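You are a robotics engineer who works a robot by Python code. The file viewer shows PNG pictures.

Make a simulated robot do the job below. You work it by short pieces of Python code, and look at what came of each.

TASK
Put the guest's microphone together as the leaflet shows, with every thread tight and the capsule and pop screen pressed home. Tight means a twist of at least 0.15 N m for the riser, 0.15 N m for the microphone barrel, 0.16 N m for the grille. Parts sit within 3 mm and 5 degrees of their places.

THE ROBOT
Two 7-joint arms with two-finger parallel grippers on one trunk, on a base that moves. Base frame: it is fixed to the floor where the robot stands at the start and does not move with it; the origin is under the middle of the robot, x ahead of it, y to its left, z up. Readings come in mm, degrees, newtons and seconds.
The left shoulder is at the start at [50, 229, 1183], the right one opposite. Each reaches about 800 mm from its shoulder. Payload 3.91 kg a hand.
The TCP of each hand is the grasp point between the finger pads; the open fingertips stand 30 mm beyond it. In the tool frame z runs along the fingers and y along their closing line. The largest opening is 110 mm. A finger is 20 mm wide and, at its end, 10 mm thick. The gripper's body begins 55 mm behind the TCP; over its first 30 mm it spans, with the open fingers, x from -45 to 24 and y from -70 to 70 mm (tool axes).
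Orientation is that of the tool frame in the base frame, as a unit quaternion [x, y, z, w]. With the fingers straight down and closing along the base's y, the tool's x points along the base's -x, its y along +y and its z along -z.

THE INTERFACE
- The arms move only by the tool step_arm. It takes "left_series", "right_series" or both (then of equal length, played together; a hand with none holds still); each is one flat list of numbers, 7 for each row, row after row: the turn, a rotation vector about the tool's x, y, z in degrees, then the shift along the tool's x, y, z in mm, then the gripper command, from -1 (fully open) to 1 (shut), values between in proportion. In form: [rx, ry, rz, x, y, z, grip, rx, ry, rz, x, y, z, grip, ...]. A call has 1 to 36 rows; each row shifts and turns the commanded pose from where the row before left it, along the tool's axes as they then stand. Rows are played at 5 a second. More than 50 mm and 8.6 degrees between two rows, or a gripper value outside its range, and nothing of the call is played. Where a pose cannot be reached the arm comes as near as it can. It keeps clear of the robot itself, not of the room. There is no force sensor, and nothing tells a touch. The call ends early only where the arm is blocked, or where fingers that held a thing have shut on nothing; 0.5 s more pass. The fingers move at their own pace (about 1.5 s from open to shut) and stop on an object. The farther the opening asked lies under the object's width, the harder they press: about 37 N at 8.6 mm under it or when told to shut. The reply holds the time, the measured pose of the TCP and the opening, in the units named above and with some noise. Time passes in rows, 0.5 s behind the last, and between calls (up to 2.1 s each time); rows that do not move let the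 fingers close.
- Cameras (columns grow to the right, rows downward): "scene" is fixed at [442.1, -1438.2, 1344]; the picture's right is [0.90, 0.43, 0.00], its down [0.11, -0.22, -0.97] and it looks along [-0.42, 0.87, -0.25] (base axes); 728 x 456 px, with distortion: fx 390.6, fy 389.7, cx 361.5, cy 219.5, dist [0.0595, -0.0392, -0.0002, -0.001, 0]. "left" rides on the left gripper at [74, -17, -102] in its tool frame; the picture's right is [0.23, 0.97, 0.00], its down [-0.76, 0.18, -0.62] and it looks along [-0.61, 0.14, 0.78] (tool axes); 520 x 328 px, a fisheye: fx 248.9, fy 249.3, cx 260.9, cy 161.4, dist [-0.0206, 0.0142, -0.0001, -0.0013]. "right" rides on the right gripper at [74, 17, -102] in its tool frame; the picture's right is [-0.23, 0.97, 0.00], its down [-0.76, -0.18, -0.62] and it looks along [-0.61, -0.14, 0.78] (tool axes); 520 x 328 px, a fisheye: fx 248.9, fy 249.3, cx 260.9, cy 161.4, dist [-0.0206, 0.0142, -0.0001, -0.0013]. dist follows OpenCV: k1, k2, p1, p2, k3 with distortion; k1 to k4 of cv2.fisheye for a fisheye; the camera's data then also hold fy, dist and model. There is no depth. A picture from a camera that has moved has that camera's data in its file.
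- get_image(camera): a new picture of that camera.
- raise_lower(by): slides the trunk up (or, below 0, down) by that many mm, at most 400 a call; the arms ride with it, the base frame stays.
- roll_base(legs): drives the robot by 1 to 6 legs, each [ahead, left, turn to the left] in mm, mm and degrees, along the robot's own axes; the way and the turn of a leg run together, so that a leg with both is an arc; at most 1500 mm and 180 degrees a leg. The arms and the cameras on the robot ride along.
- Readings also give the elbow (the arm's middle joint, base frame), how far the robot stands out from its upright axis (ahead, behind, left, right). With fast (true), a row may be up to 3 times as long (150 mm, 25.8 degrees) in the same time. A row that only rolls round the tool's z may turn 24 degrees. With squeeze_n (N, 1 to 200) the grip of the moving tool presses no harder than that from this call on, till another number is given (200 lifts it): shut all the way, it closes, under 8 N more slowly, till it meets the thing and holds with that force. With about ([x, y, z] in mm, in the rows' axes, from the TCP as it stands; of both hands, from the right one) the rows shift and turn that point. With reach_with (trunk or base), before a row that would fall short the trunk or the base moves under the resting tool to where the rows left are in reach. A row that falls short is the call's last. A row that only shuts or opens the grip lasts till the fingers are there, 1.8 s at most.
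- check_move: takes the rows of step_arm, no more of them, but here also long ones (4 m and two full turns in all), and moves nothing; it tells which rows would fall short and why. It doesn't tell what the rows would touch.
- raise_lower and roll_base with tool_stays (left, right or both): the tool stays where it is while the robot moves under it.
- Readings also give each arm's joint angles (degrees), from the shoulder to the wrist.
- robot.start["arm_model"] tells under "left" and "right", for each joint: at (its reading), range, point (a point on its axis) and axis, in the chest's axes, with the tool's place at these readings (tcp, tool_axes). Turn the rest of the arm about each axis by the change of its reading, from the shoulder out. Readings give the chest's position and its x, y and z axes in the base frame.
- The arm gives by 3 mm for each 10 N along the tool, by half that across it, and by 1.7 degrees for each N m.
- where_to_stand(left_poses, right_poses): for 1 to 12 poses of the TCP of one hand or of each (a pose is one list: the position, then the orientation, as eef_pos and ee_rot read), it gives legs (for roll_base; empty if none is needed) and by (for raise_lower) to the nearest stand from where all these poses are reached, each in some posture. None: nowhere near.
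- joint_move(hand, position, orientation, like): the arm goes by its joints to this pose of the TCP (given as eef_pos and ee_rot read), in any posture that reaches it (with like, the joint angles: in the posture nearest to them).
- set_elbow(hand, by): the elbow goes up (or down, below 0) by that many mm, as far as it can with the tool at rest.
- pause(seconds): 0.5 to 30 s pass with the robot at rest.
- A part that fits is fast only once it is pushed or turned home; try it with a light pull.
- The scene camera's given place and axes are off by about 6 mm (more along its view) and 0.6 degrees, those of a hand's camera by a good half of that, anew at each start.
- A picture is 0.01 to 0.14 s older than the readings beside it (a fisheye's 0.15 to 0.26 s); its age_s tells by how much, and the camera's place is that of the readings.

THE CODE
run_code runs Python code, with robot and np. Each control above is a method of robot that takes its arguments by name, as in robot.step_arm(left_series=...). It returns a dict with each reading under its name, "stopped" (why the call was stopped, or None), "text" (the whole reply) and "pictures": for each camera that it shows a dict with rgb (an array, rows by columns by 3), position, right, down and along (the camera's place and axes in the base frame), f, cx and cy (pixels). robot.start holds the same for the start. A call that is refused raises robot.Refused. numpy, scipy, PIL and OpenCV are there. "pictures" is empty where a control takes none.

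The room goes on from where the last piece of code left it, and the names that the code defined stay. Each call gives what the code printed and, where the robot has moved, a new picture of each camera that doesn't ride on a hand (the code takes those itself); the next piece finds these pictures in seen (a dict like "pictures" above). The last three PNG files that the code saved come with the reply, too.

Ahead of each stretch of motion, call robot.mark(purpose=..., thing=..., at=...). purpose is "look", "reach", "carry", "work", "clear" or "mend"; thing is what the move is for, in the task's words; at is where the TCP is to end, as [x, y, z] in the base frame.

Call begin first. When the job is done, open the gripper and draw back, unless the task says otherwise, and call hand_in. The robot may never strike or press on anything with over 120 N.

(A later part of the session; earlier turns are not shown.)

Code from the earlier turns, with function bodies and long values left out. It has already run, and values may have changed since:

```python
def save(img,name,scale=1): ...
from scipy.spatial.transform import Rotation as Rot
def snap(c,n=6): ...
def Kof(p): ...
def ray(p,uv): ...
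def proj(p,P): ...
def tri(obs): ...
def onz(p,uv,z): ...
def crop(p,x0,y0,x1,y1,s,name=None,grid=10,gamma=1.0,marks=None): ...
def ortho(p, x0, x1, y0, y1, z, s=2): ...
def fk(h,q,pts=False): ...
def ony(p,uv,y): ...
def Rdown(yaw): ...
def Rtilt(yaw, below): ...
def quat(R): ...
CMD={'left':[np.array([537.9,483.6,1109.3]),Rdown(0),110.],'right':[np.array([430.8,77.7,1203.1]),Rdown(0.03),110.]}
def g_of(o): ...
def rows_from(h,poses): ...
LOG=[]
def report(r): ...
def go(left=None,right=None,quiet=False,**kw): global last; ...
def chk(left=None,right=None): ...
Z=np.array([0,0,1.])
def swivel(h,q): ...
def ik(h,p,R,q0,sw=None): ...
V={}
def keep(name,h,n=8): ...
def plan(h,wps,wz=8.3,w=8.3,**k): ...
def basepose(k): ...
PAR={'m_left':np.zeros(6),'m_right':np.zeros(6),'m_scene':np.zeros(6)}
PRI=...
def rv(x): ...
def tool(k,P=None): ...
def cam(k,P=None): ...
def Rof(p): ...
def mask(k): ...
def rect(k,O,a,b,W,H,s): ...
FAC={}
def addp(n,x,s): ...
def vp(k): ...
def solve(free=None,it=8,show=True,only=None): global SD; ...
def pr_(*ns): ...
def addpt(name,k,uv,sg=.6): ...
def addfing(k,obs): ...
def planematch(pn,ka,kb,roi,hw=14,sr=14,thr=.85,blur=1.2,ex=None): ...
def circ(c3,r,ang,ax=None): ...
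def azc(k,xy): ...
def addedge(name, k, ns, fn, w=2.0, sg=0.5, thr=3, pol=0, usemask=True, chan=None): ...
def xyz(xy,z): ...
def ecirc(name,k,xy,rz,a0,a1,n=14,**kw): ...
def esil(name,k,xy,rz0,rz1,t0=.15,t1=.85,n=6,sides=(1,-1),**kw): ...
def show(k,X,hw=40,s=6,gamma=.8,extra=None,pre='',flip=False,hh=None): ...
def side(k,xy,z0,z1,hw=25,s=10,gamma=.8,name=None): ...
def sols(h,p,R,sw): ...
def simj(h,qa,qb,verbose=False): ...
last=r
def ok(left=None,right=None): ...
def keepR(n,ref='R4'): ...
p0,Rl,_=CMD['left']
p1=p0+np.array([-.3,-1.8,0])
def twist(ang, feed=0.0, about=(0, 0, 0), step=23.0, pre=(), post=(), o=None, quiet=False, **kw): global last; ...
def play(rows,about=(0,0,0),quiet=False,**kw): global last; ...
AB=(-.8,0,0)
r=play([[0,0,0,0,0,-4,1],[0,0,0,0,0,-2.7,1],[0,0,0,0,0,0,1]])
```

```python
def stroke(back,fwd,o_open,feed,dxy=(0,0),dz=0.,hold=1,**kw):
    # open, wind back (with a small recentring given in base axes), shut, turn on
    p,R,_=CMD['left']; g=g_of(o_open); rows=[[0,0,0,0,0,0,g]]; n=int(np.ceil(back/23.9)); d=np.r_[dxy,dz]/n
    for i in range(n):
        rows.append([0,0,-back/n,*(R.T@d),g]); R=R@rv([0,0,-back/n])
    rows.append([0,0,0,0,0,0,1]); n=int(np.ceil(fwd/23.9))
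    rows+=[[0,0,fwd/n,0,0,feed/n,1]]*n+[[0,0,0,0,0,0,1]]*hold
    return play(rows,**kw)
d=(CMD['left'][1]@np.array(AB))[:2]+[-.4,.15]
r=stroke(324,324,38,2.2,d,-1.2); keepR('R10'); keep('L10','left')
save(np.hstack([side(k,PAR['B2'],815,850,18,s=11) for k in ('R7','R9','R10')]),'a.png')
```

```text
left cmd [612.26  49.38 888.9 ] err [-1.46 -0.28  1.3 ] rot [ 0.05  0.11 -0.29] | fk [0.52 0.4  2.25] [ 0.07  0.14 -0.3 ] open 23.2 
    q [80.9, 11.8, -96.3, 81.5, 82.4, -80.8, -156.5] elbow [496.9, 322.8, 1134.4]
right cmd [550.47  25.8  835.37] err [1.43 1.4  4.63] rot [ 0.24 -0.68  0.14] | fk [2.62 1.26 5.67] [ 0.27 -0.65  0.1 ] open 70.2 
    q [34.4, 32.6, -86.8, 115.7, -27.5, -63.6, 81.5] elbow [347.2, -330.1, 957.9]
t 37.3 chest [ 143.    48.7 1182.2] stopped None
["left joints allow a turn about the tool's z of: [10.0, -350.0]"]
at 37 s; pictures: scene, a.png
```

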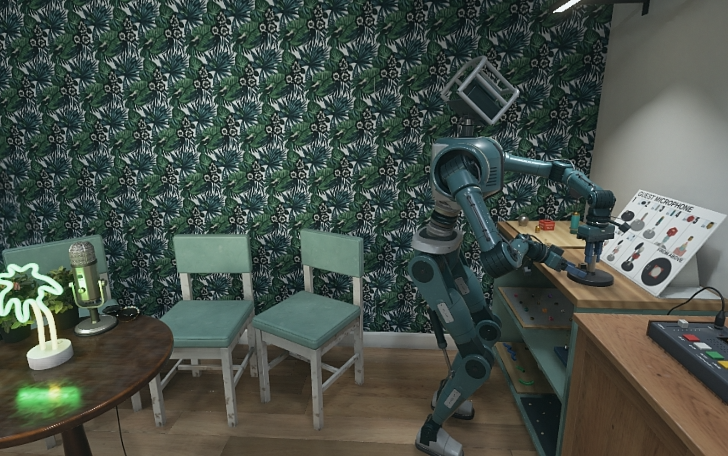

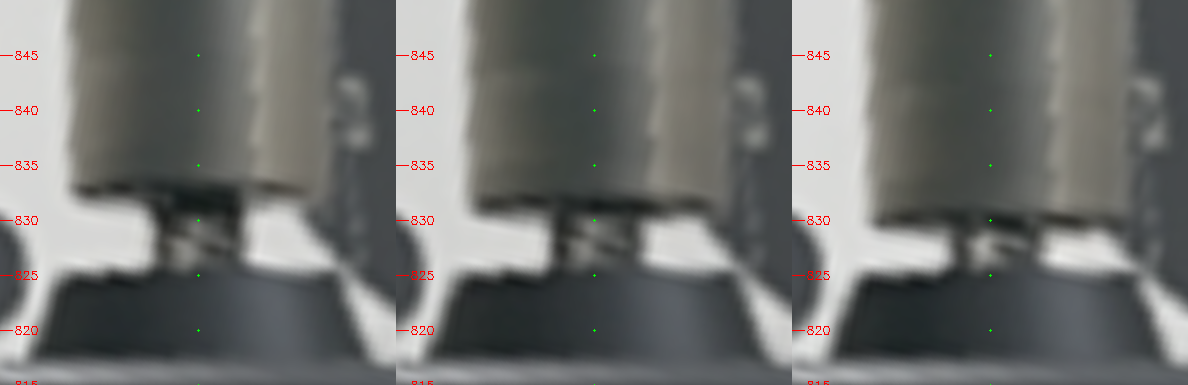

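```python
r=stroke(330,330,36,1.6,(0,0),.8); keepR('R11')
def twerr(r): return Rot.from_matrix(Rot.from_quat(r['left_ee_rot']).as_matrix()@CMD['left'][1].T).as_rotvec(degrees=True)[2]
ks=['R10','R11']
if not r['stopped'] and twerr(r)<.2:
    r=stroke(330,330,36,1.6,(0,0),.2); keepR('R12'); ks.append('R12')
save(np.hstack([side(k,PAR['B2'],815,850,18,s=11) for k in ks]),'a.png')
```

```text
left cmd [612.26  49.38 888.1 ] err [-0.66  0.72  0.6 ] rot [-0.01  0.26 -0.18] | fk [0.07 0.6  0.57] [ 0.02  0.15 -0.26] open 23.2 
    q [81.0, 11.8, -96.9, 81.5, 82.6, -80.2, -156.4] elbow [496.9, 322.2, 1131.1]
right cmd [550.47  25.8  835.37] err [1.63 1.4  4.63] rot [ 0.24 -0.68  0.14] | fk [1.92 1.57 5.09] [ 0.31 -0.55  0.19] open 70.2 
    q [34.3, 32.6, -86.8, 115.7, -27.5, -63.5, 81.5] elbow [347.2, -330.1, 957.9]
t 45.2 chest [ 143.2   48.7 1182.5] stopped None
["left joints allow a turn about the tool's z of: [10.0, -350.0]"]
left cmd [612.26  49.38 886.7 ] err [-1.06 -0.48  0.2 ] rot [-0.05 -0.11 -0.03] | fk [0.36 0.09 0.65] [-0.08 -0.07 -0.11] open 23.2 
    q [80.6, 11.8, -96.6, 81.5, 82.0, -80.2, -156.2] elbow [495.3, 322.8, 1130.9]
right cmd [550.47  25.8  835.37] err [1.83 1.2  4.63] rot [ 0.24 -0.68  0.14] | fk [2.41 1.2  4.83] [ 0.3  -0.61  0.1 ] open 70.2 
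    q [34.3, 32.6, -86.8, 115.6, -27.6, -63.5, 81.6] elbow [348.9, -328.1, 958.9]
t 52.9 chest [ 143.5   49.3 1182.7] stopped None
["left joints allow a turn about the tool's z of: [10.0, -350.0]"]
at 53 s; pictures: scene, a.png
```

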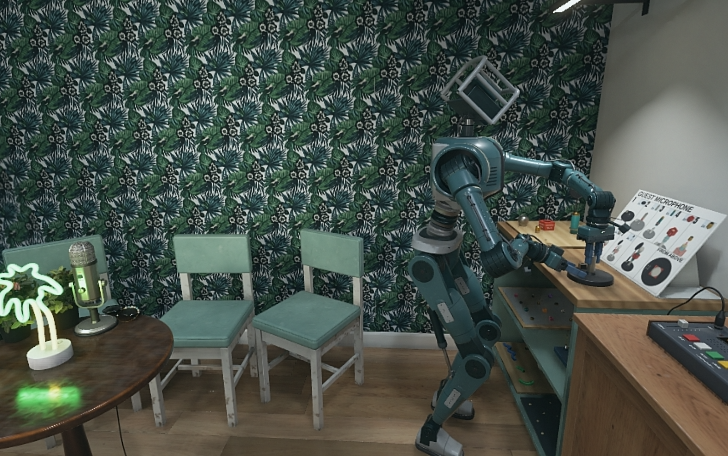

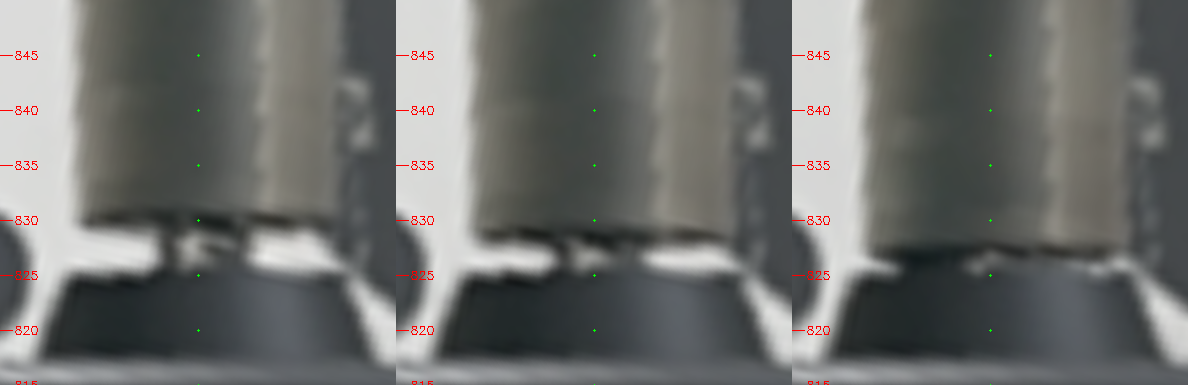

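```python
r=stroke(330,215,36,1.1,(0,0),0); keepR('R13'); keep('L13','left')
save(np.hstack([side(k,PAR['B2'],815,850,18,s=11) for k in ['R12','R13']]),'a.png')
```

```text
left cmd [612.26  49.38 885.6 ] err [0.04 0.22 1.  ] rot [ 0.06 -0.09 -0.17] | fk [0.72 0.63 0.67] [ 0.01 -0.01 -0.05] open 23.7 
    q [77.5, 12.0, -92.5, 81.3, 78.6, -83.2, -41.8] elbow [493.9, 320.6, 1115.3]
right cmd [550.47  25.8  835.37] err [1.73 1.2  4.63] rot [ 0.24 -0.68  0.14] | fk [2.54 1.2  5.1 ] [ 0.29 -0.71  0.11] open 70.2 
    q [34.3, 32.6, -86.8, 115.6, -27.7, -63.5, 81.6] elbow [348.9, -328.1, 958.9]
t 59.6 chest [ 143.5   49.4 1182.9] stopped None
["left joints allow a turn about the tool's z of: [130.0, -220.0]"]
at 60 s; pictures: scene, a.png
```

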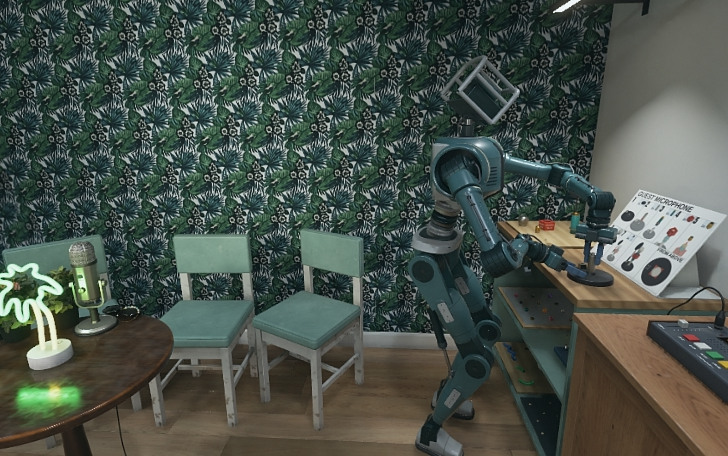

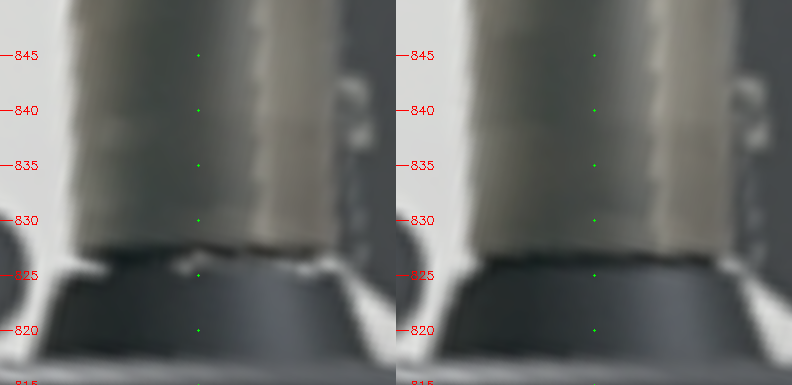

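```python
r=twist(55,.2,step=11,post=[(0,0)]); keepR('R14'); keep('L14','left')
def tcrop(ks,x0=235,y0=120,x1=285,y1=172,s=8,gamma=.6): return np.hstack([crop(V[k],x0,y0,x1,y1,s,gamma=gamma) for k in ks])
save(np.hstack([side(k,PAR['B2'],815,850,18,s=11) for k in ['R13','R14']]),'a.png')
save(tcrop(['L8','L10','L13','L14']),'b.png')
save(np.vstack([V['L13']['rgb'],V['L14']['rgb']]),'c.png',2)
```

```text
left cmd [612.26  49.38 885.4 ] err [0.04 0.22 1.3 ] rot [-0.1  -0.13  0.33] | fk [0.7  0.59 1.87] [ 0.08 -0.19  0.22] open 23.7 
    q [79.5, 11.9, -95.1, 81.5, 80.6, -81.4, -96.0] elbow [497.2, 327.6, 1125.6]
right cmd [550.47  25.8  835.37] err [1.73 1.3  4.63] rot [ 0.24 -0.68  0.14] | fk [1.92 1.57 5.09] [ 0.31 -0.55  0.19] open 70.2 
    q [34.3, 32.6, -86.8, 115.7, -27.5, -63.5, 81.5] elbow [350.1, -328.0, 957.8]
t 60.9 chest [ 143.4   49.4 1182.2] stopped None
["left joints allow a turn about the tool's z of: [70.0, -290.0]"]
at 61 s; pictures: scene, a.png, b.png, c.png
```

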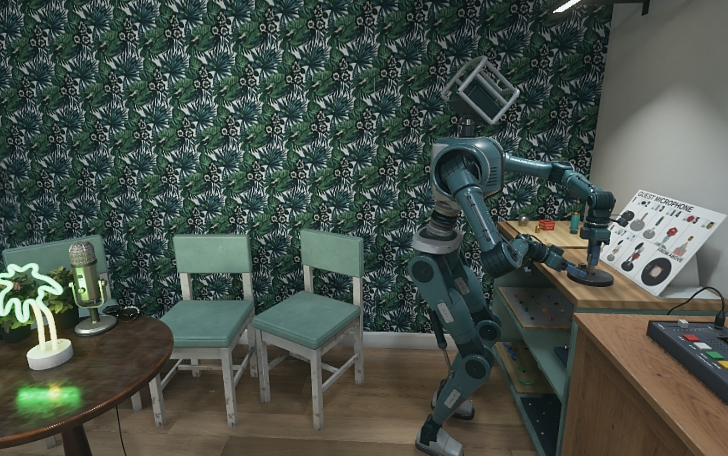

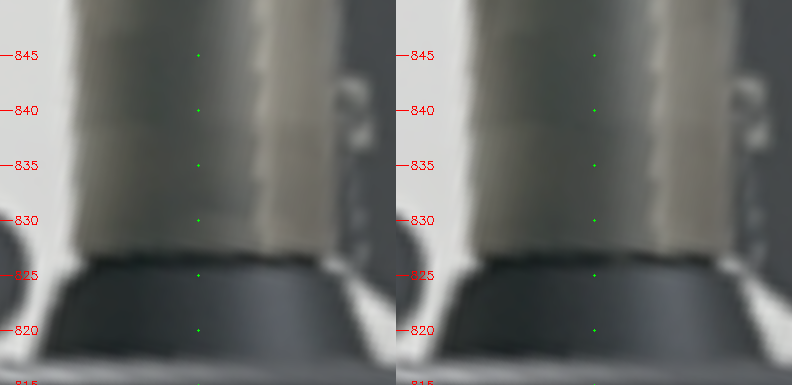

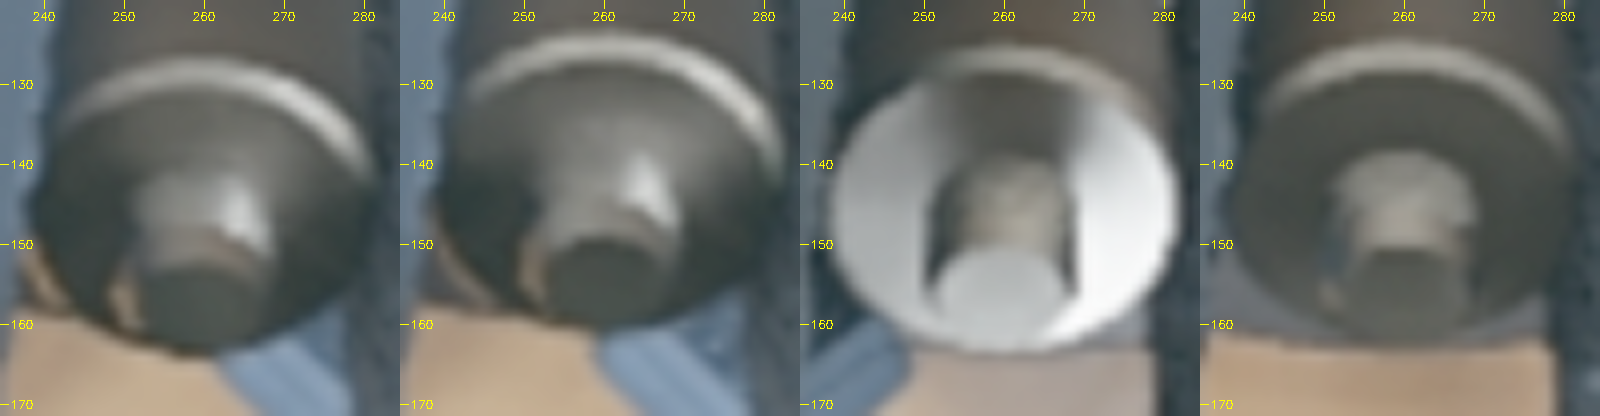

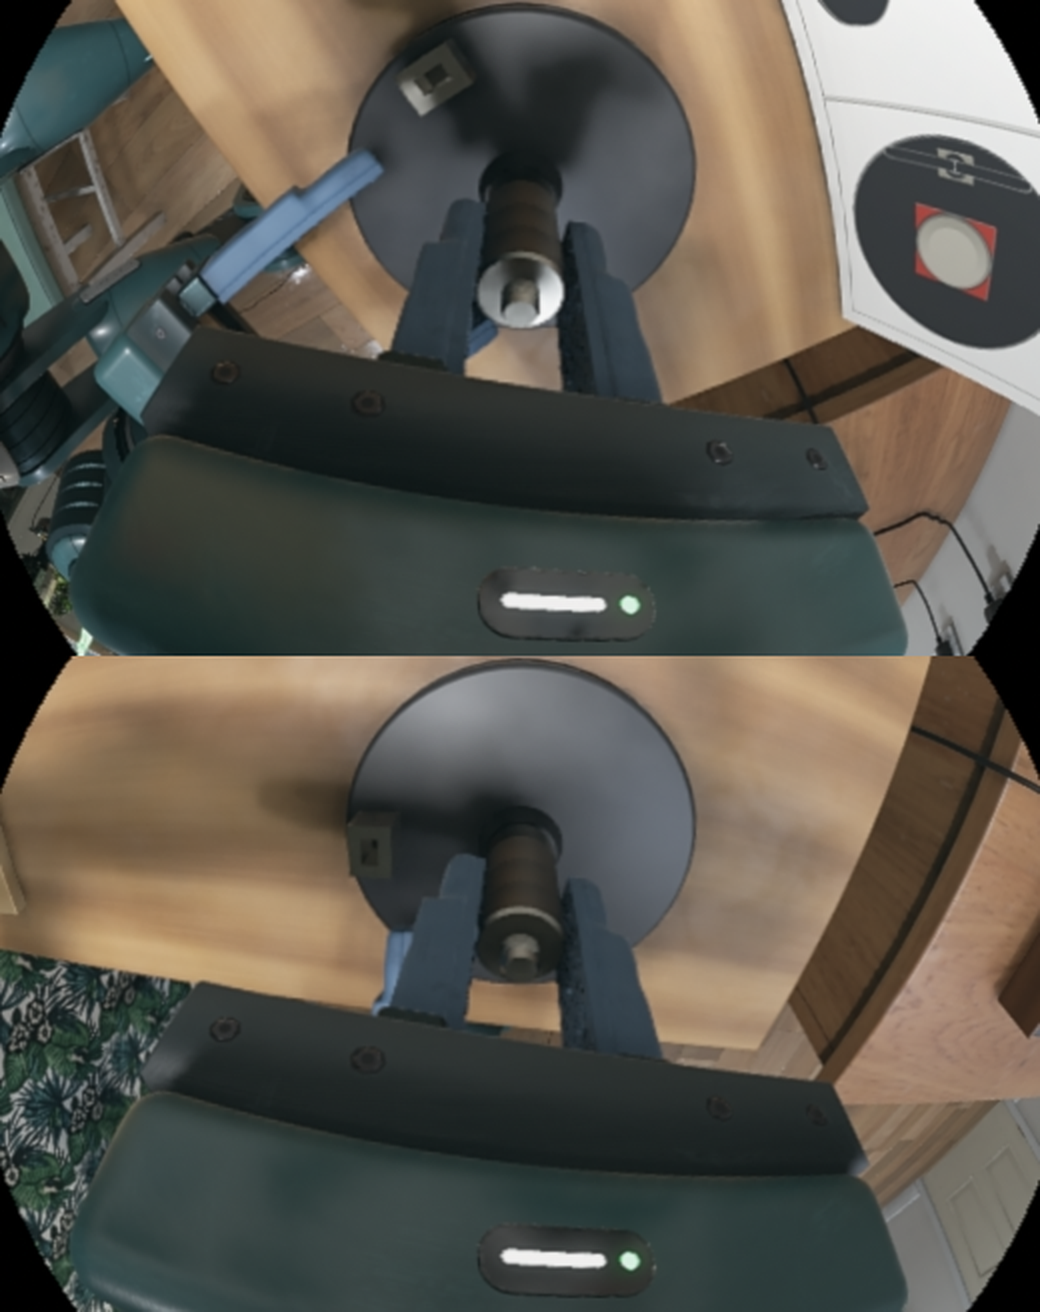

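```python
r=twist(24,0,step=6,post=[(0,0)]); keepR('R15'); keep('L15','left')
save(np.hstack([side(k,PAR['B2'],815,860,18,s=11) for k in ['R13','R14','R15']]),'a.png')
save(tcrop(['L13','L14','L15'],y0=70),'b.png')
```

```text
left cmd [612.26  49.38 885.4 ] err [0.04 0.12 1.1 ] rot [-0.15 -0.33  0.45] | fk [0.23 0.83 1.27] [ 0.   -0.24  0.48] open 23.7 
    q [79.7, 12.0, -95.5, 81.7, 80.8, -81.0, -119.6] elbow [495.6, 323.3, 1125.7]
right cmd [550.47  25.8  835.37] err [1.83 1.2  4.63] rot [ 0.24 -0.68  0.14] | fk [2.02 1.26 5.04] [ 0.27 -0.55  0.1 ] open 70.2 
    q [34.3, 32.6, -86.8, 115.7, -27.5, -63.6, 81.5] elbow [350.1, -328.0, 957.8]
t 62.0 chest [ 143.3   48.6 1183.4] stopped None
["left joints allow a turn about the tool's z of: [50.0, -310.0]"]
at 62 s; pictures: scene, a.png, b.png
```

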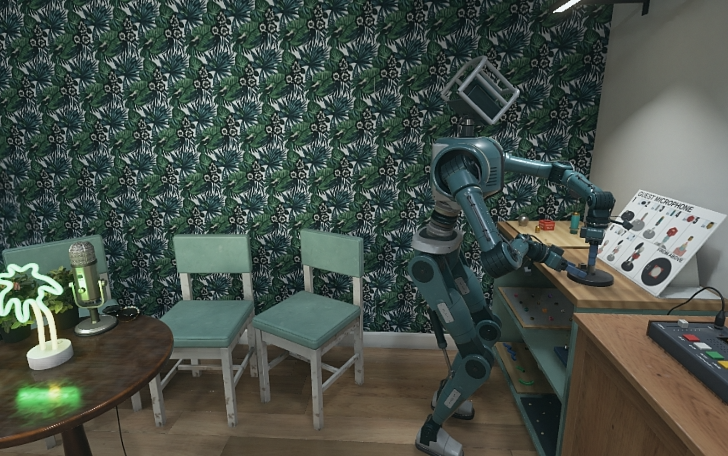

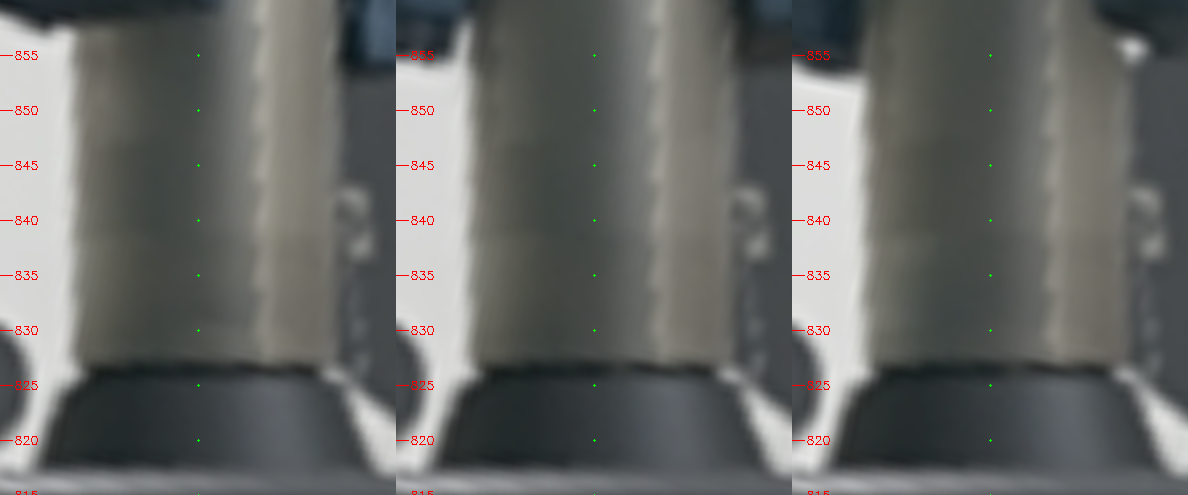

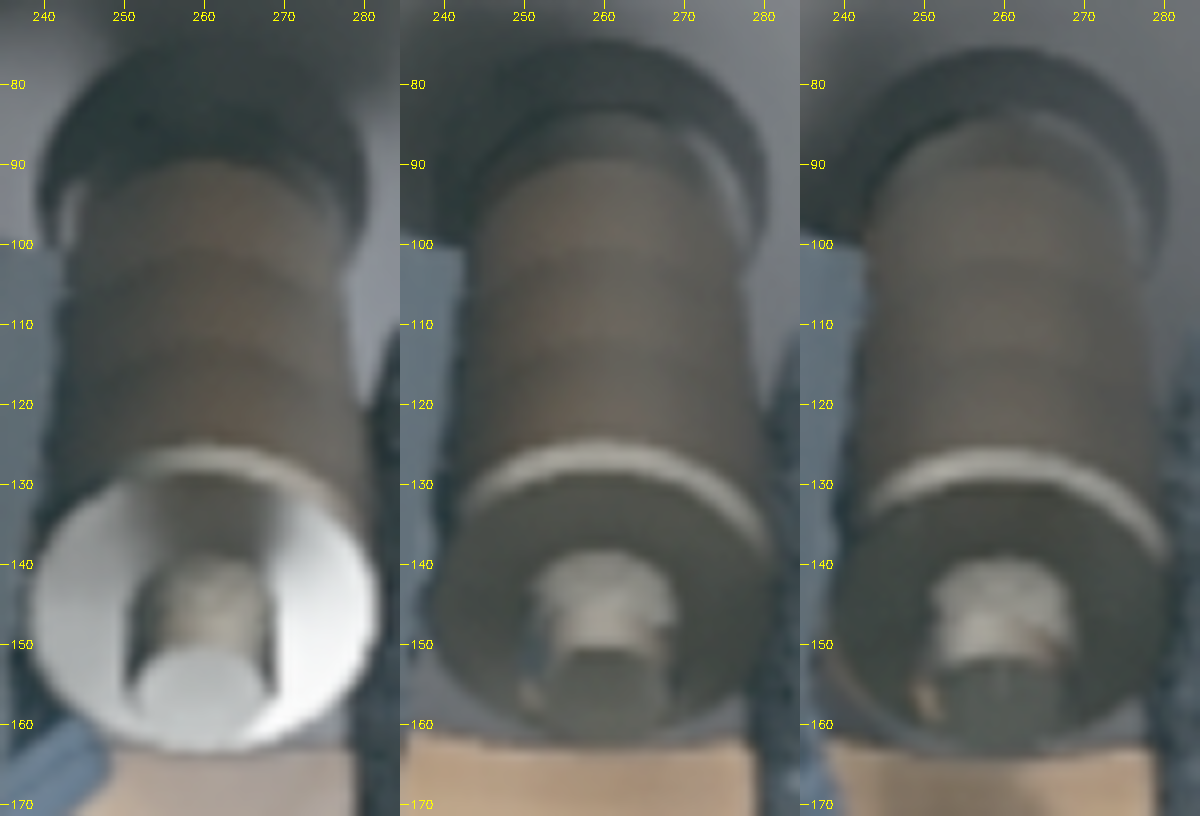

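```python
# drop the fits that mixed pictures of a hand still settling
for n in [k for k in FAC if k.startswith(('Hbot','Htop','Hs'))]: FAC.pop(n)
for n in ['v_L6','v_L3','v_L5','v_L2']: PRI[n]=(np.zeros(6),np.array([.7,.7,2,.1,.1,.3]))
addp('B3',PAR['B2'],3); addp('AR',[11.1,885],[.3,3])
for k in ['L13','L10']: planematch('leaf',k,'R2',(10,15,440,318))
for w in (3,1.5):
    for k in ['L10','L13','L14','L15']:
        ecirc('Bbot',k,'B3','Bbot2',-45,45,w=w); ecirc('boss0',k,'B3','boss0',-80,80,w=w,thr=1.5)
        if k!='L10': ecirc('AR',k,'B3','AR',120,240,w=w)
    k='R15'; ecirc('Bbot',k,'B3','Bbot',-65,65,w=w); esil('bosss',k,'B3','boss0','boss1',w=w,t0=.3)
    solve(show=False,it=4)
pr_('m_left','m_right','B','B2','B3','AR','boss1','RStop','v_L13','v_L14','v_L15','v_L6','v_L3','v_L2','X_barrel','X_caps','X_flag','X_flagb','X_corner')
save(np.hstack([side(k,PAR['X_barrel'],795,930,25,s=6) for k in ['L0','R0','R1','S0','R2']]),'a.png')
save(np.hstack([side(k,PAR['X_caps'],795,865,20,s=8) for k in ['L0','R0','R1','S0','L2']]),'b.png')
```

```text
leaf L13 R2 15
leaf L10 R2 5
m_left [-0.61  0.8  -3.81 -0.01 -0.06 -0.01] +- [0.3  0.22 0.45 0.05 0.07 0.07]
m_right [-2.51  0.66  3.94  0.26 -0.1  -0.02] +- [0.29 0.21 0.42 0.06 0.07 0.05]
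B [613.03  49.43] +- [0.34 0.26]
B2 [612.7   49.92] +- [0.33 0.23]
B3 [612.56  49.88] +- [0.25 0.19]
AR [ 11.03 885.83] +- [0.27 0.57]
boss1 [ 12.63 825.37] +- [0.14 0.36]
RStop [ 11.18 870.42] +- [0.11 1.08]
v_L13 [ 0.15  0.35  0.06 -0.01  0.08  0.27] +- [0.26 0.26 0.28 0.07 0.06 0.06]
v_L14 [-0.08 -0.22 -0.28 -0.    0.02 -0.  ] +- [0.25 0.23 0.3  0.07 0.07 0.07]
v_L15 [ 0.77  0.03  0.06 -0.01 -0.03  0.  ] +- [0.25 0.22 0.3  0.07 0.07 0.07]
v_L6 [-0.76 -0.29  2.08 -0.03  0.03 -0.54] +- [0.35 0.34 0.44 0.09 0.09 0.13]
v_L3 [-0.55  0.8  -1.77 -0.02  0.04  0.04] +- [0.45 0.53 0.98 0.08 0.08 0.12]
v_L2 [-0.11 -0.67  0.05  0.02 -0.07 -0.07] +- [0.4  0.4  0.57 0.07 0.06 0.1 ]
X_barrel [583.43 592.69 911.97] +- [1.26 1.25 1.95]
X_caps [432.82 541.73 842.68] +- [0.72 1.29 1.9 ]
X_flag [467.95 623.57 851.1 ] +- [0.9  1.4  2.19]
X_flagb [461.41 590.53 811.2 ] +- [0.75 1.29 2.14]
X_corner [435.88 325.06 809.11] +- [1.02 0.94 1.94]
at 62 s; pictures: a.png, b.png
```

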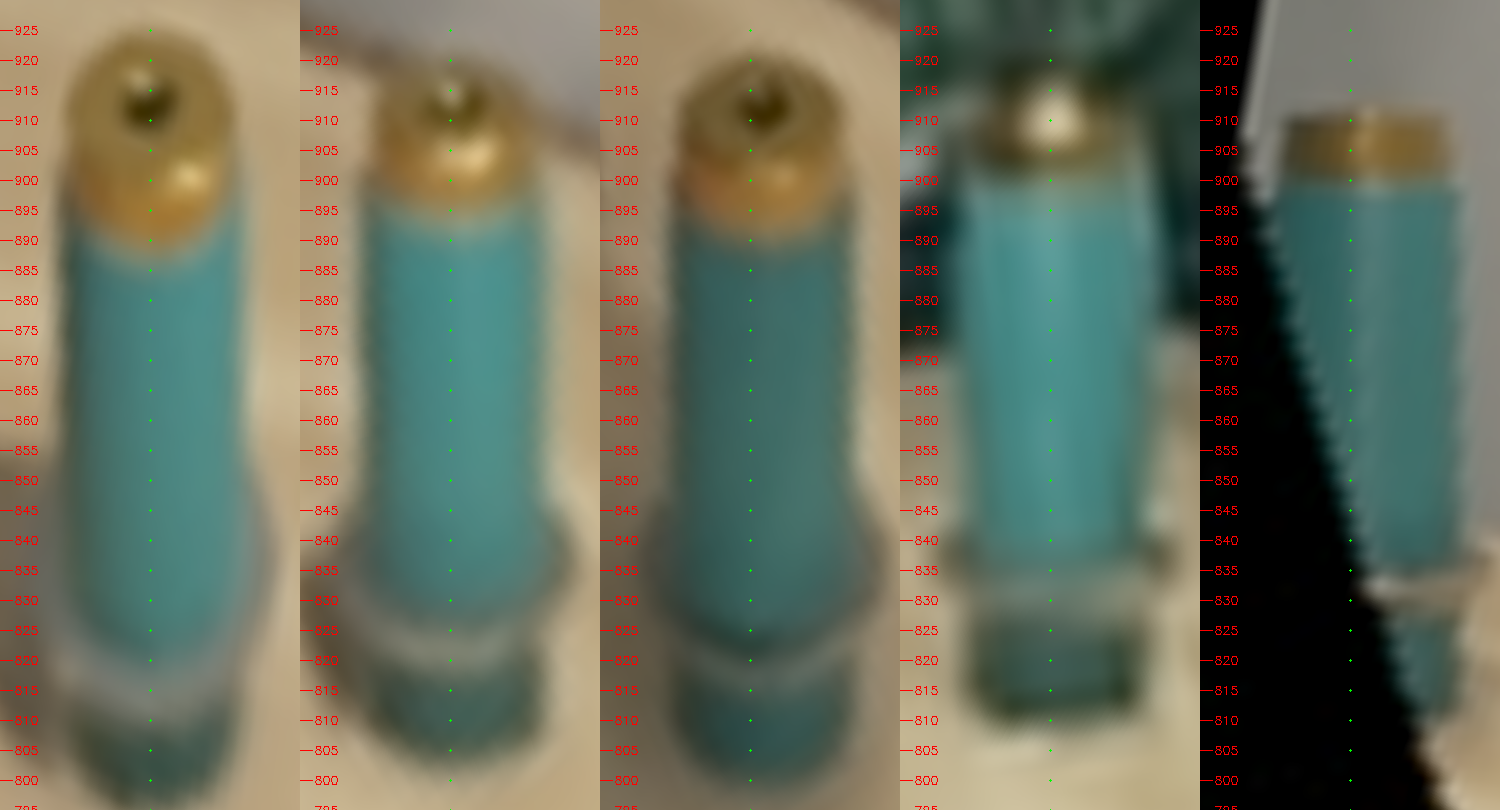

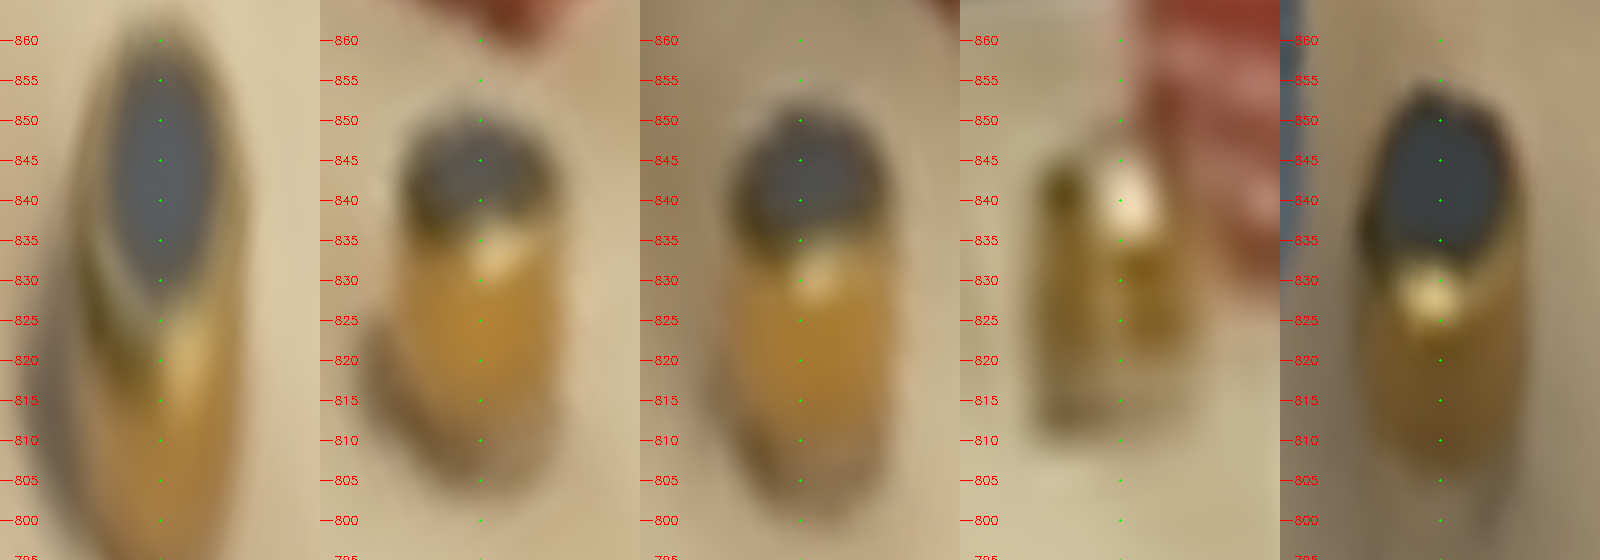

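```python
def keepR(n):
    keep(n,'right'); addp('v_'+n,np.zeros(6),[.7]*3+[.15]*3)
V['R15'].pop('same');V['R15'].pop('bp'); addp('v_R15',np.zeros(6),[.7]*3+[.15]*3)
for n in ['v_L10','v_L13','v_L14','v_L15']: PRI[n]=(np.zeros(6),np.array([.6,.6,.6,.1,.1,.8]))
planematch('leaf','R15','R3',(10,15,440,260),ex=(255,0,350,300))
for w in (3,1.5):
    k='R15'; ecirc('Bbot',k,'B3','Bbot',-65,65,w=w); esil('bosss',k,'B3','boss0','boss1',w=w,t0=.3); solve(show=False,it=3)
X,_=tri([(cam('L1'),np.array([423.8,164])),(cam('S0'),np.array([578.3,189.3]))]); print(X,_)
addp('PD',np.r_[X,21,42,0],[10,10,10,30,5,5])
def disc(ang,P=None):
    x,y,z,yaw,r_,tilt=PAR['PD'] if P is None else P; a=np.radians(ang)[:,None]; e1=np.array([np.cos(np.radians(yaw)),np.sin(np.radians(yaw)),0]); e2=rv(e1*tilt)@Z
    return np.array([x,y,z])+r_*(np.cos(a)*e1+np.sin(a)*e2)
for w in (4,2):
    addedge('PD','L1',['PD'],lambda:disc(np.linspace(-60,240,30)),w=w,usemask=False); addedge('PD','S0',['PD'],lambda:disc(np.linspace(-60,240,20)),w=1.5,sg=1)
    solve(['PD'],show=False,it=4)
pr_('m_left','m_right','B','B2','B3','AR','v_R15','PD','X_barrel')
save(np.hstack([show('L1',PAR['PD'][:3],45,7,gamma=.6),show('S0',PAR['PD'][:3],15,21,gamma=.6)]),'a.png')
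def yawof(R): return np.degrees(np.arctan2(-R[1,0],-R[0,0]))
def trip(wps,yaw0,yaw1,t0=0.,t1=1.,h='left',start=None,**k):
    # positions by plan(); the yaw runs evenly over the share t0..t1 of the rows
    s0=start or CMD[h]; W=[(w[0],s0[1])+tuple(w[1:]) for w in wps]; pl=plan(h,W,start=s0,**k)
    N=max(len(pl),int(np.ceil(abs(yaw1-yaw0)/8.5/(t1-t0)))); pl=plan(h,W,start=s0,n=N,**k)
    return [(p,Rdown(yaw0+(yaw1-yaw0)*np.clip(((i+1)/N-t0)/(t1-t0),0,1)),o) for i,(p,R,o) in enumerate(pl)]
print(yawof(CMD['left'][1]))
AX=CMD['left'][0].copy(); AX[2]=0
xb=np.r_[PAR['X_barrel'][:2],0]
t1=trip([(AX+940*Z,55,25),(xb+985*Z,62),(xb+892*Z,62,24)],-191,-45,0,.9)
t2=trip([(xb+960*Z,0,30),(AX+1005*Z,0),(AX+984*Z,0,10)],-45,98,0.08,.95,start=t1[-1])
print(len(t1),len(t2),ok(t1[1::2]+[t1[-1]]+t2))
```

```text
leaf R15 R3 6
[589.44 718.79 997.93] [-0.03  0.15 -0.43  0.24]
m_left [-1.41  1.15 -3.29 -0.    0.05  0.15] +- None
m_right [-3.31 -0.03  4.44  0.08  0.03 -0.1 ] +- None
B [612.77  49.78] +- None
B2 [612.86  49.72] +- None
B3 [612.44  50.1 ] +- None
AR [ 11.  886.3] +- None
v_R15 [-0.21  0.02 -0.64 -0.01  0.01 -0.09] +- None
PD [590.   714.5  998.92  22.2   42.52  -2.7 ] +- [1.04 2.05 1.78 0.54 0.42 0.6 ]
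X_barrel [583.7  592.49 911.89] +- None
169.0
22 20 True
at 62 s; pictures: scene, a.png
```

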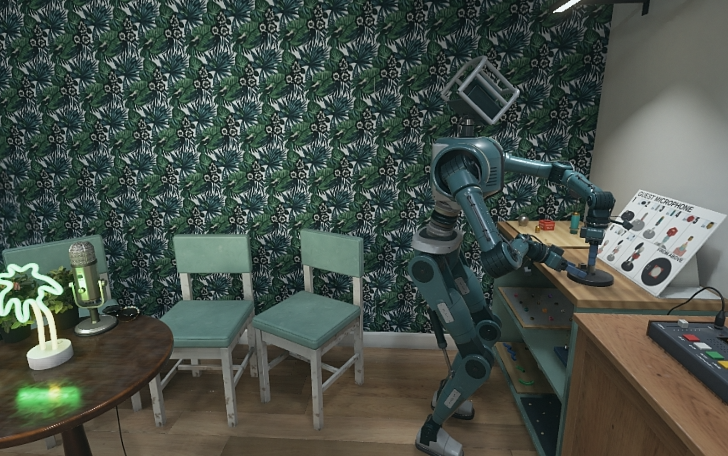

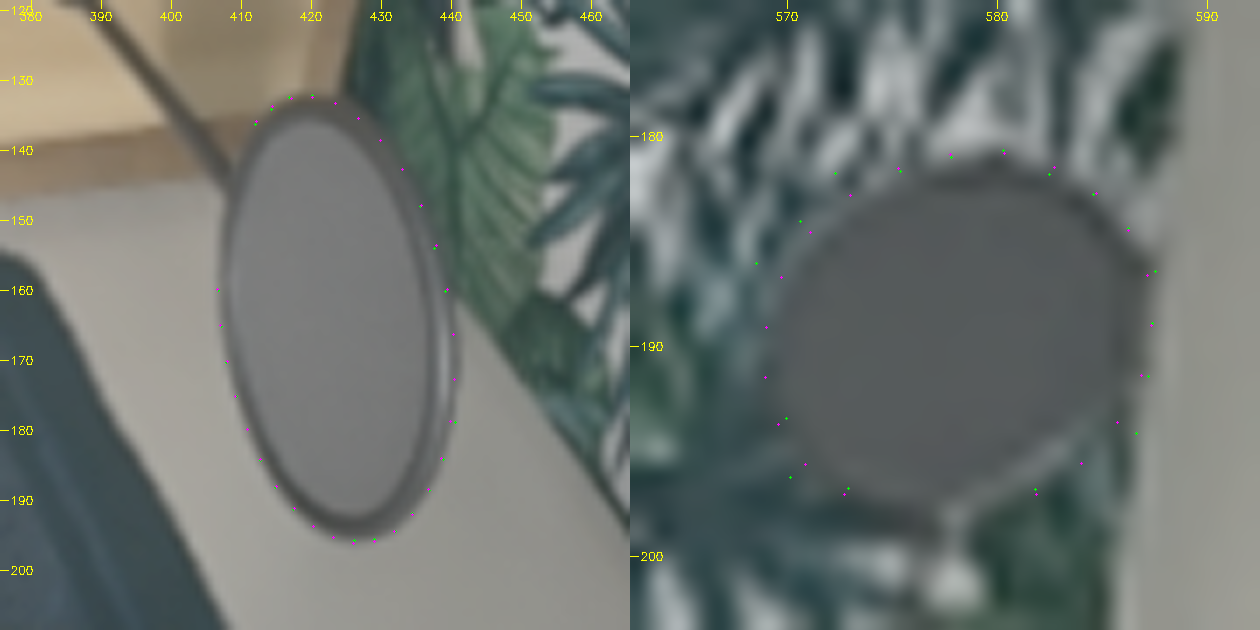

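```python
robot.mark(purpose='reach',thing='microphone barrel',at=[584,592,892])
p0,Rl,_=CMD['left']
r=go(left=[(p0,Rl,40)]+trip([(AX+940*Z,55,25),(xb+985*Z,62),(xb+892*Z,62,24)],-191,-45,0,.9,start=[p0,Rl,40])+[t1[-1]])
keep('L16','left'); keepR('R16'); save(V['L16']['rgb'],'left.png',2.5); side('R16',PAR['B3'],810,905,30,s=8,name='a.png');
```

```text
left cmd [583.7  592.49 892.  ] err [0.8  0.91 0.6 ] rot [-0.06  0.15 -0.03] | fk [0.74 1.65 1.16] [-0.07  0.22 -0.02] open 60.7 
    q [78.8, 74.1, -94.2, 73.5, 91.4, -75.0, -45.7] elbow [298.4, 572.1, 1161.7]
right cmd [550.47  25.8  835.37] err [1.73 1.3  4.63] rot [ 0.24 -0.68  0.14] | fk [2.62 1.26 5.67] [ 0.27 -0.65  0.1 ] open 70.2 
    q [34.4, 32.6, -86.8, 115.7, -27.5, -63.6, 81.5] elbow [350.1, -328.0, 957.8]
t 67.4 chest [ 143.2   48.6 1183.2] stopped None
at 67 s; pictures: scene, left.png, a.png
```

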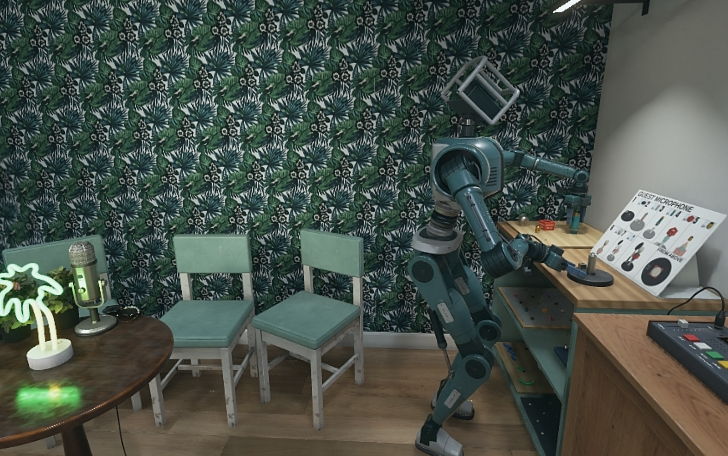

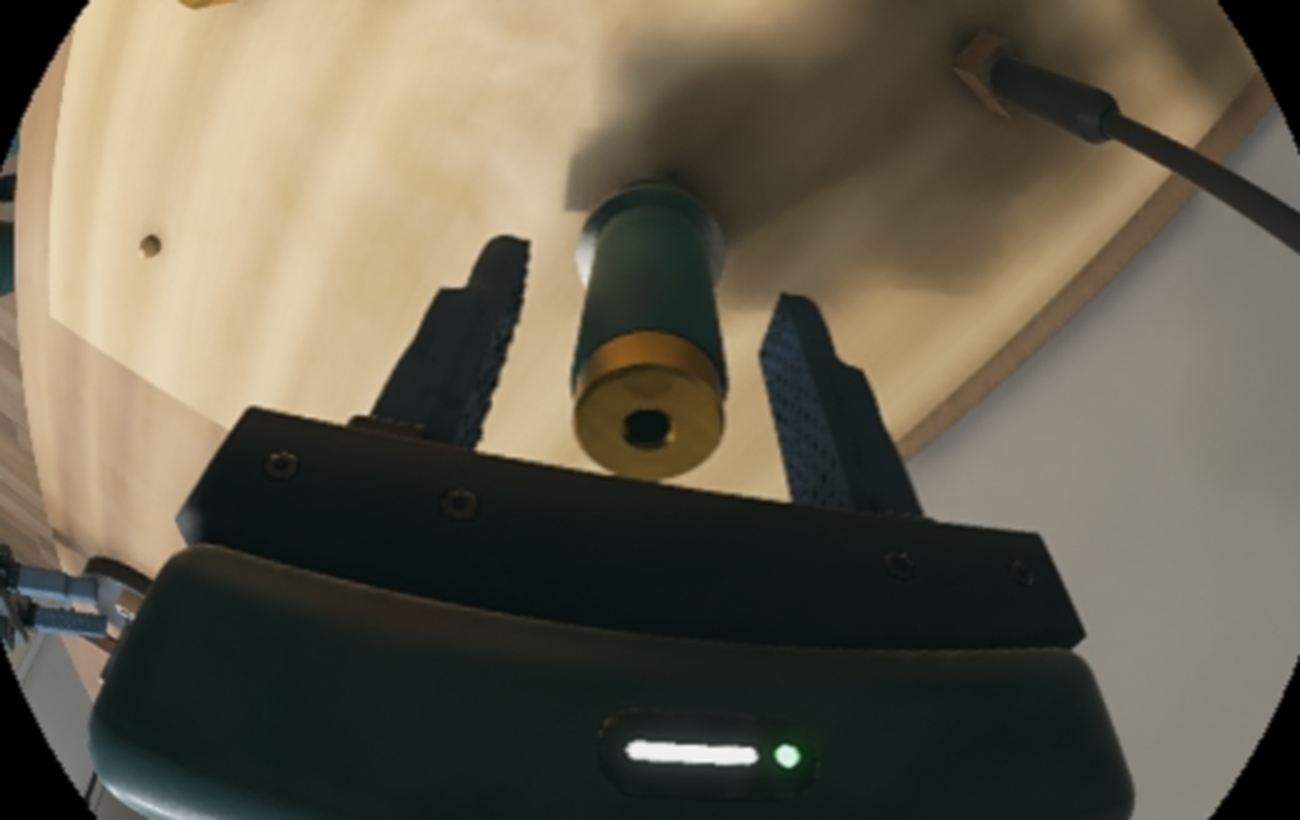

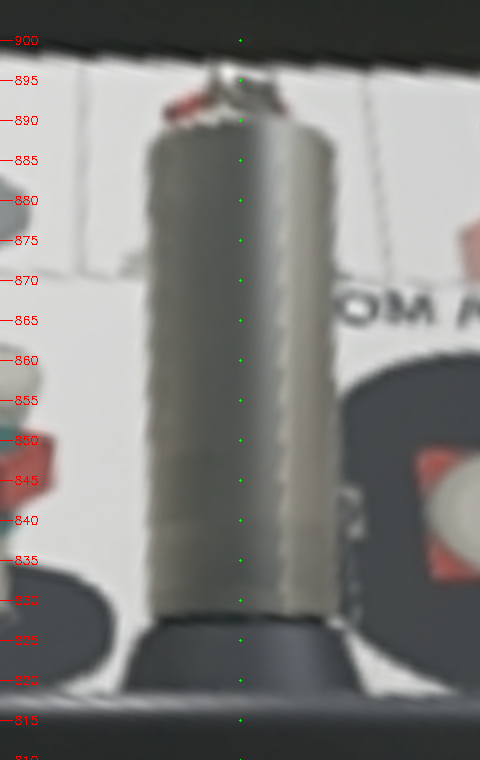

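```python
addp('BA',PAR['X_barrel'][:2],5); addp('BAtop',[14,912],[1,3]); addp('BAsh',[15.5,900],[1,1]); addp('BAlo',[15,840],[1,.01]); addp('BAcol',[20,833],[2,3])
addpt('barrel','L16',(258.6,171),1.0)
for w in (3,1.5):
    k='L16'; ecirc('BAtop',k,'BA','BAtop',95,265,w=w,usemask=False); esil('BAs',k,'BA','BAlo','BAsh',w=w,n=10,t0=.3,t1=.9)
    ecirc('BAcol',k,'BA','BAcol',60,110,w=w,n=5);ecirc('BAcol2',k,'BA','BAcol',-110,-60,w=w,n=5)
    for k in ['L0','L1','R0','R1']:
        ecirc('BAtop',k,'BA','BAtop',95,265,w=1.5,n=8); esil('BAs',k,'BA','BAlo','BAsh',w=1.5,n=5,t0=.4,t1=.9)
    solve(show=False,it=3)
pr_('m_left','BA','BAtop','BAsh','BAlo','BAcol','v_L16','X_barrel')
T,R=tool('L16'); print('in tool',R.T@(xyz('BA',PAR['BAtop'][1])-T),R.T@(xyz('BA',810)-T),T-CMD['left'][0])
save(show('L16',xyz('BA',880),60,7,gamma=.55,hh=70),'a.png')
```

```text
m_left [-1.43  1.13 -3.24 -0.01  0.05  0.15] +- [0.29 0.21 0.43 0.05 0.07 0.06]
BA [584.72 593.13] +- [0.4  0.34]
BAtop [ 13.82 910.97] +- [0.21 0.66]
BAsh [ 15.83 900.  ] +- [0.15 1.  ]
BAlo [ 15.76 840.  ] +- [0.22 0.01]
BAcol [ 20.65 834.78] +- [0.19 2.01]
v_L16 [-0.08 -0.18 -0.2  -0.01  0.    0.  ] +- [0.36 0.39 0.39 0.07 0.07 0.07]
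X_barrel [584.35 593.01 911.37] +- [0.7  0.52 0.97]
in tool [ -0.48  -0.11 -18.27] [-0.55  0.18 82.7 ] [0.71 1.04 0.7 ]
at 67 s; pictures: a.png
```

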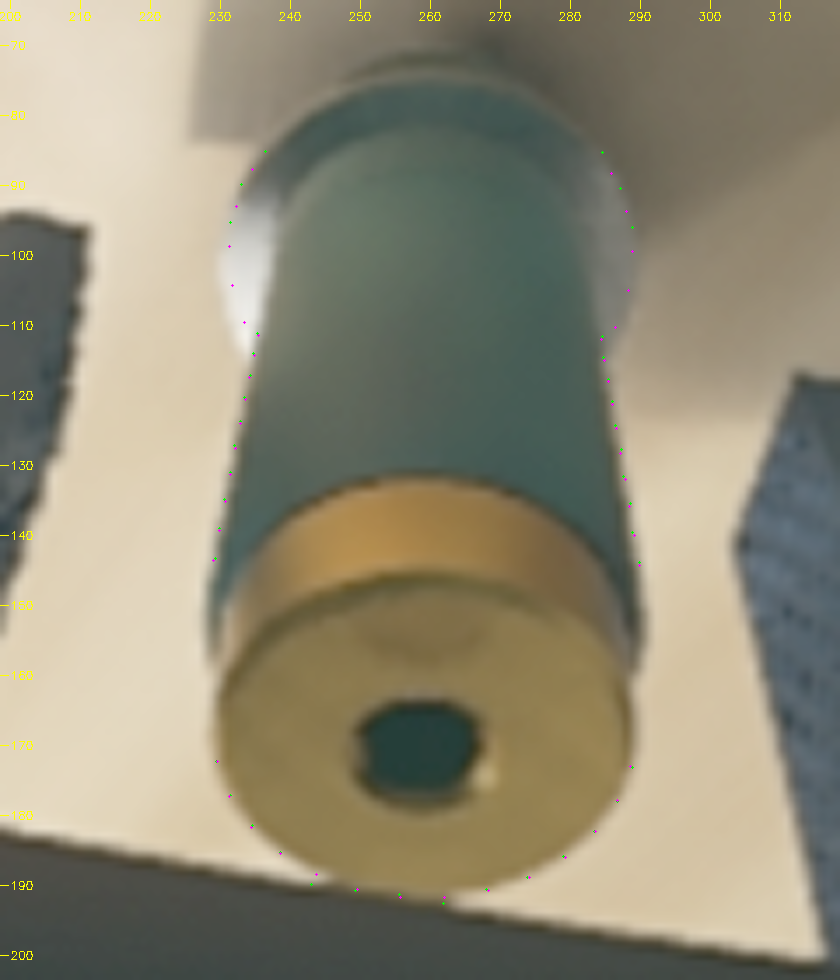

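```python
p0,Rl,_=CMD['left']; p1=p0+Rl@np.array([-.5,0,0])
t2=trip([(p1+30*Z,0,14),(p1+80*Z+[0,-25,0],0,35),(AX+1008*Z,0),(AX+981*Z,0,12)],-45,99,0.1,.97,start=[p1,Rl,0])
if ok([(p1,Rl,0)]+t2):
    r=go(left=[(p1,Rl,42),(p1,Rl,0)],squeeze_n=20)
    if 28<r['left_opening']<34:
        robot.mark(purpose='carry',thing='microphone barrel',at=[612,49,975])
        r=go(left=t2+t2[-1:]); keep('L17','left'); keepR('R17')
        save(V['L17']['rgb'],'left.png',2.5); side('R17',PAR['B3'],850,910,30,s=12,name='a.png')
```

```text
left cmd [584.05 592.14 892.  ] err [-0.25  0.76  0.7 ] rot [ 0.06 -0.15  0.08] | fk [1.   1.39 1.55] [ 0.01 -0.06  0.05] open 31.8 
    q [78.7, 74.2, -94.0, 73.8, 91.2, -74.8, -45.4] elbow [295.8, 571.7, 1157.4]
right cmd [550.47  25.8  835.37] err [1.73 1.2  4.63] rot [ 0.24 -0.68  0.14] | fk [2.62 1.26 5.67] [ 0.27 -0.65  0.1 ] open 70.2 
    q [34.4, 32.6, -86.8, 115.7, -27.5, -63.6, 81.5] elbow [350.1, -328.0, 957.8]
t 69.0 chest [ 143.1   48.6 1183.2] stopped None
left cmd [612.26  49.38 981.  ] err [0.44 0.72 2.1 ] rot [ 0.    0.   -0.08] | fk [0.02 1.05 1.75] [-0.02 -0.08 -0.1 ] open 31.5 
    q [88.5, 13.2, -89.9, 85.2, 88.5, -89.6, 170.9] elbow [500.0, 329.4, 1174.2]
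right cmd [550.47  25.8  835.37] err [2.33 1.3  5.33] rot [ 0.24 -0.68  0.14] | fk [2.41 1.2  4.83] [ 0.3  -0.61  0.1 ] open 70.2 
    q [34.3, 32.6, -86.8, 115.6, -27.6, -63.5, 81.6] elbow [346.0, -328.3, 961.4]
t 73.7 chest [ 143.3   48.6 1183.9] stopped None
at 74 s; pictures: scene, left.png, a.png
```

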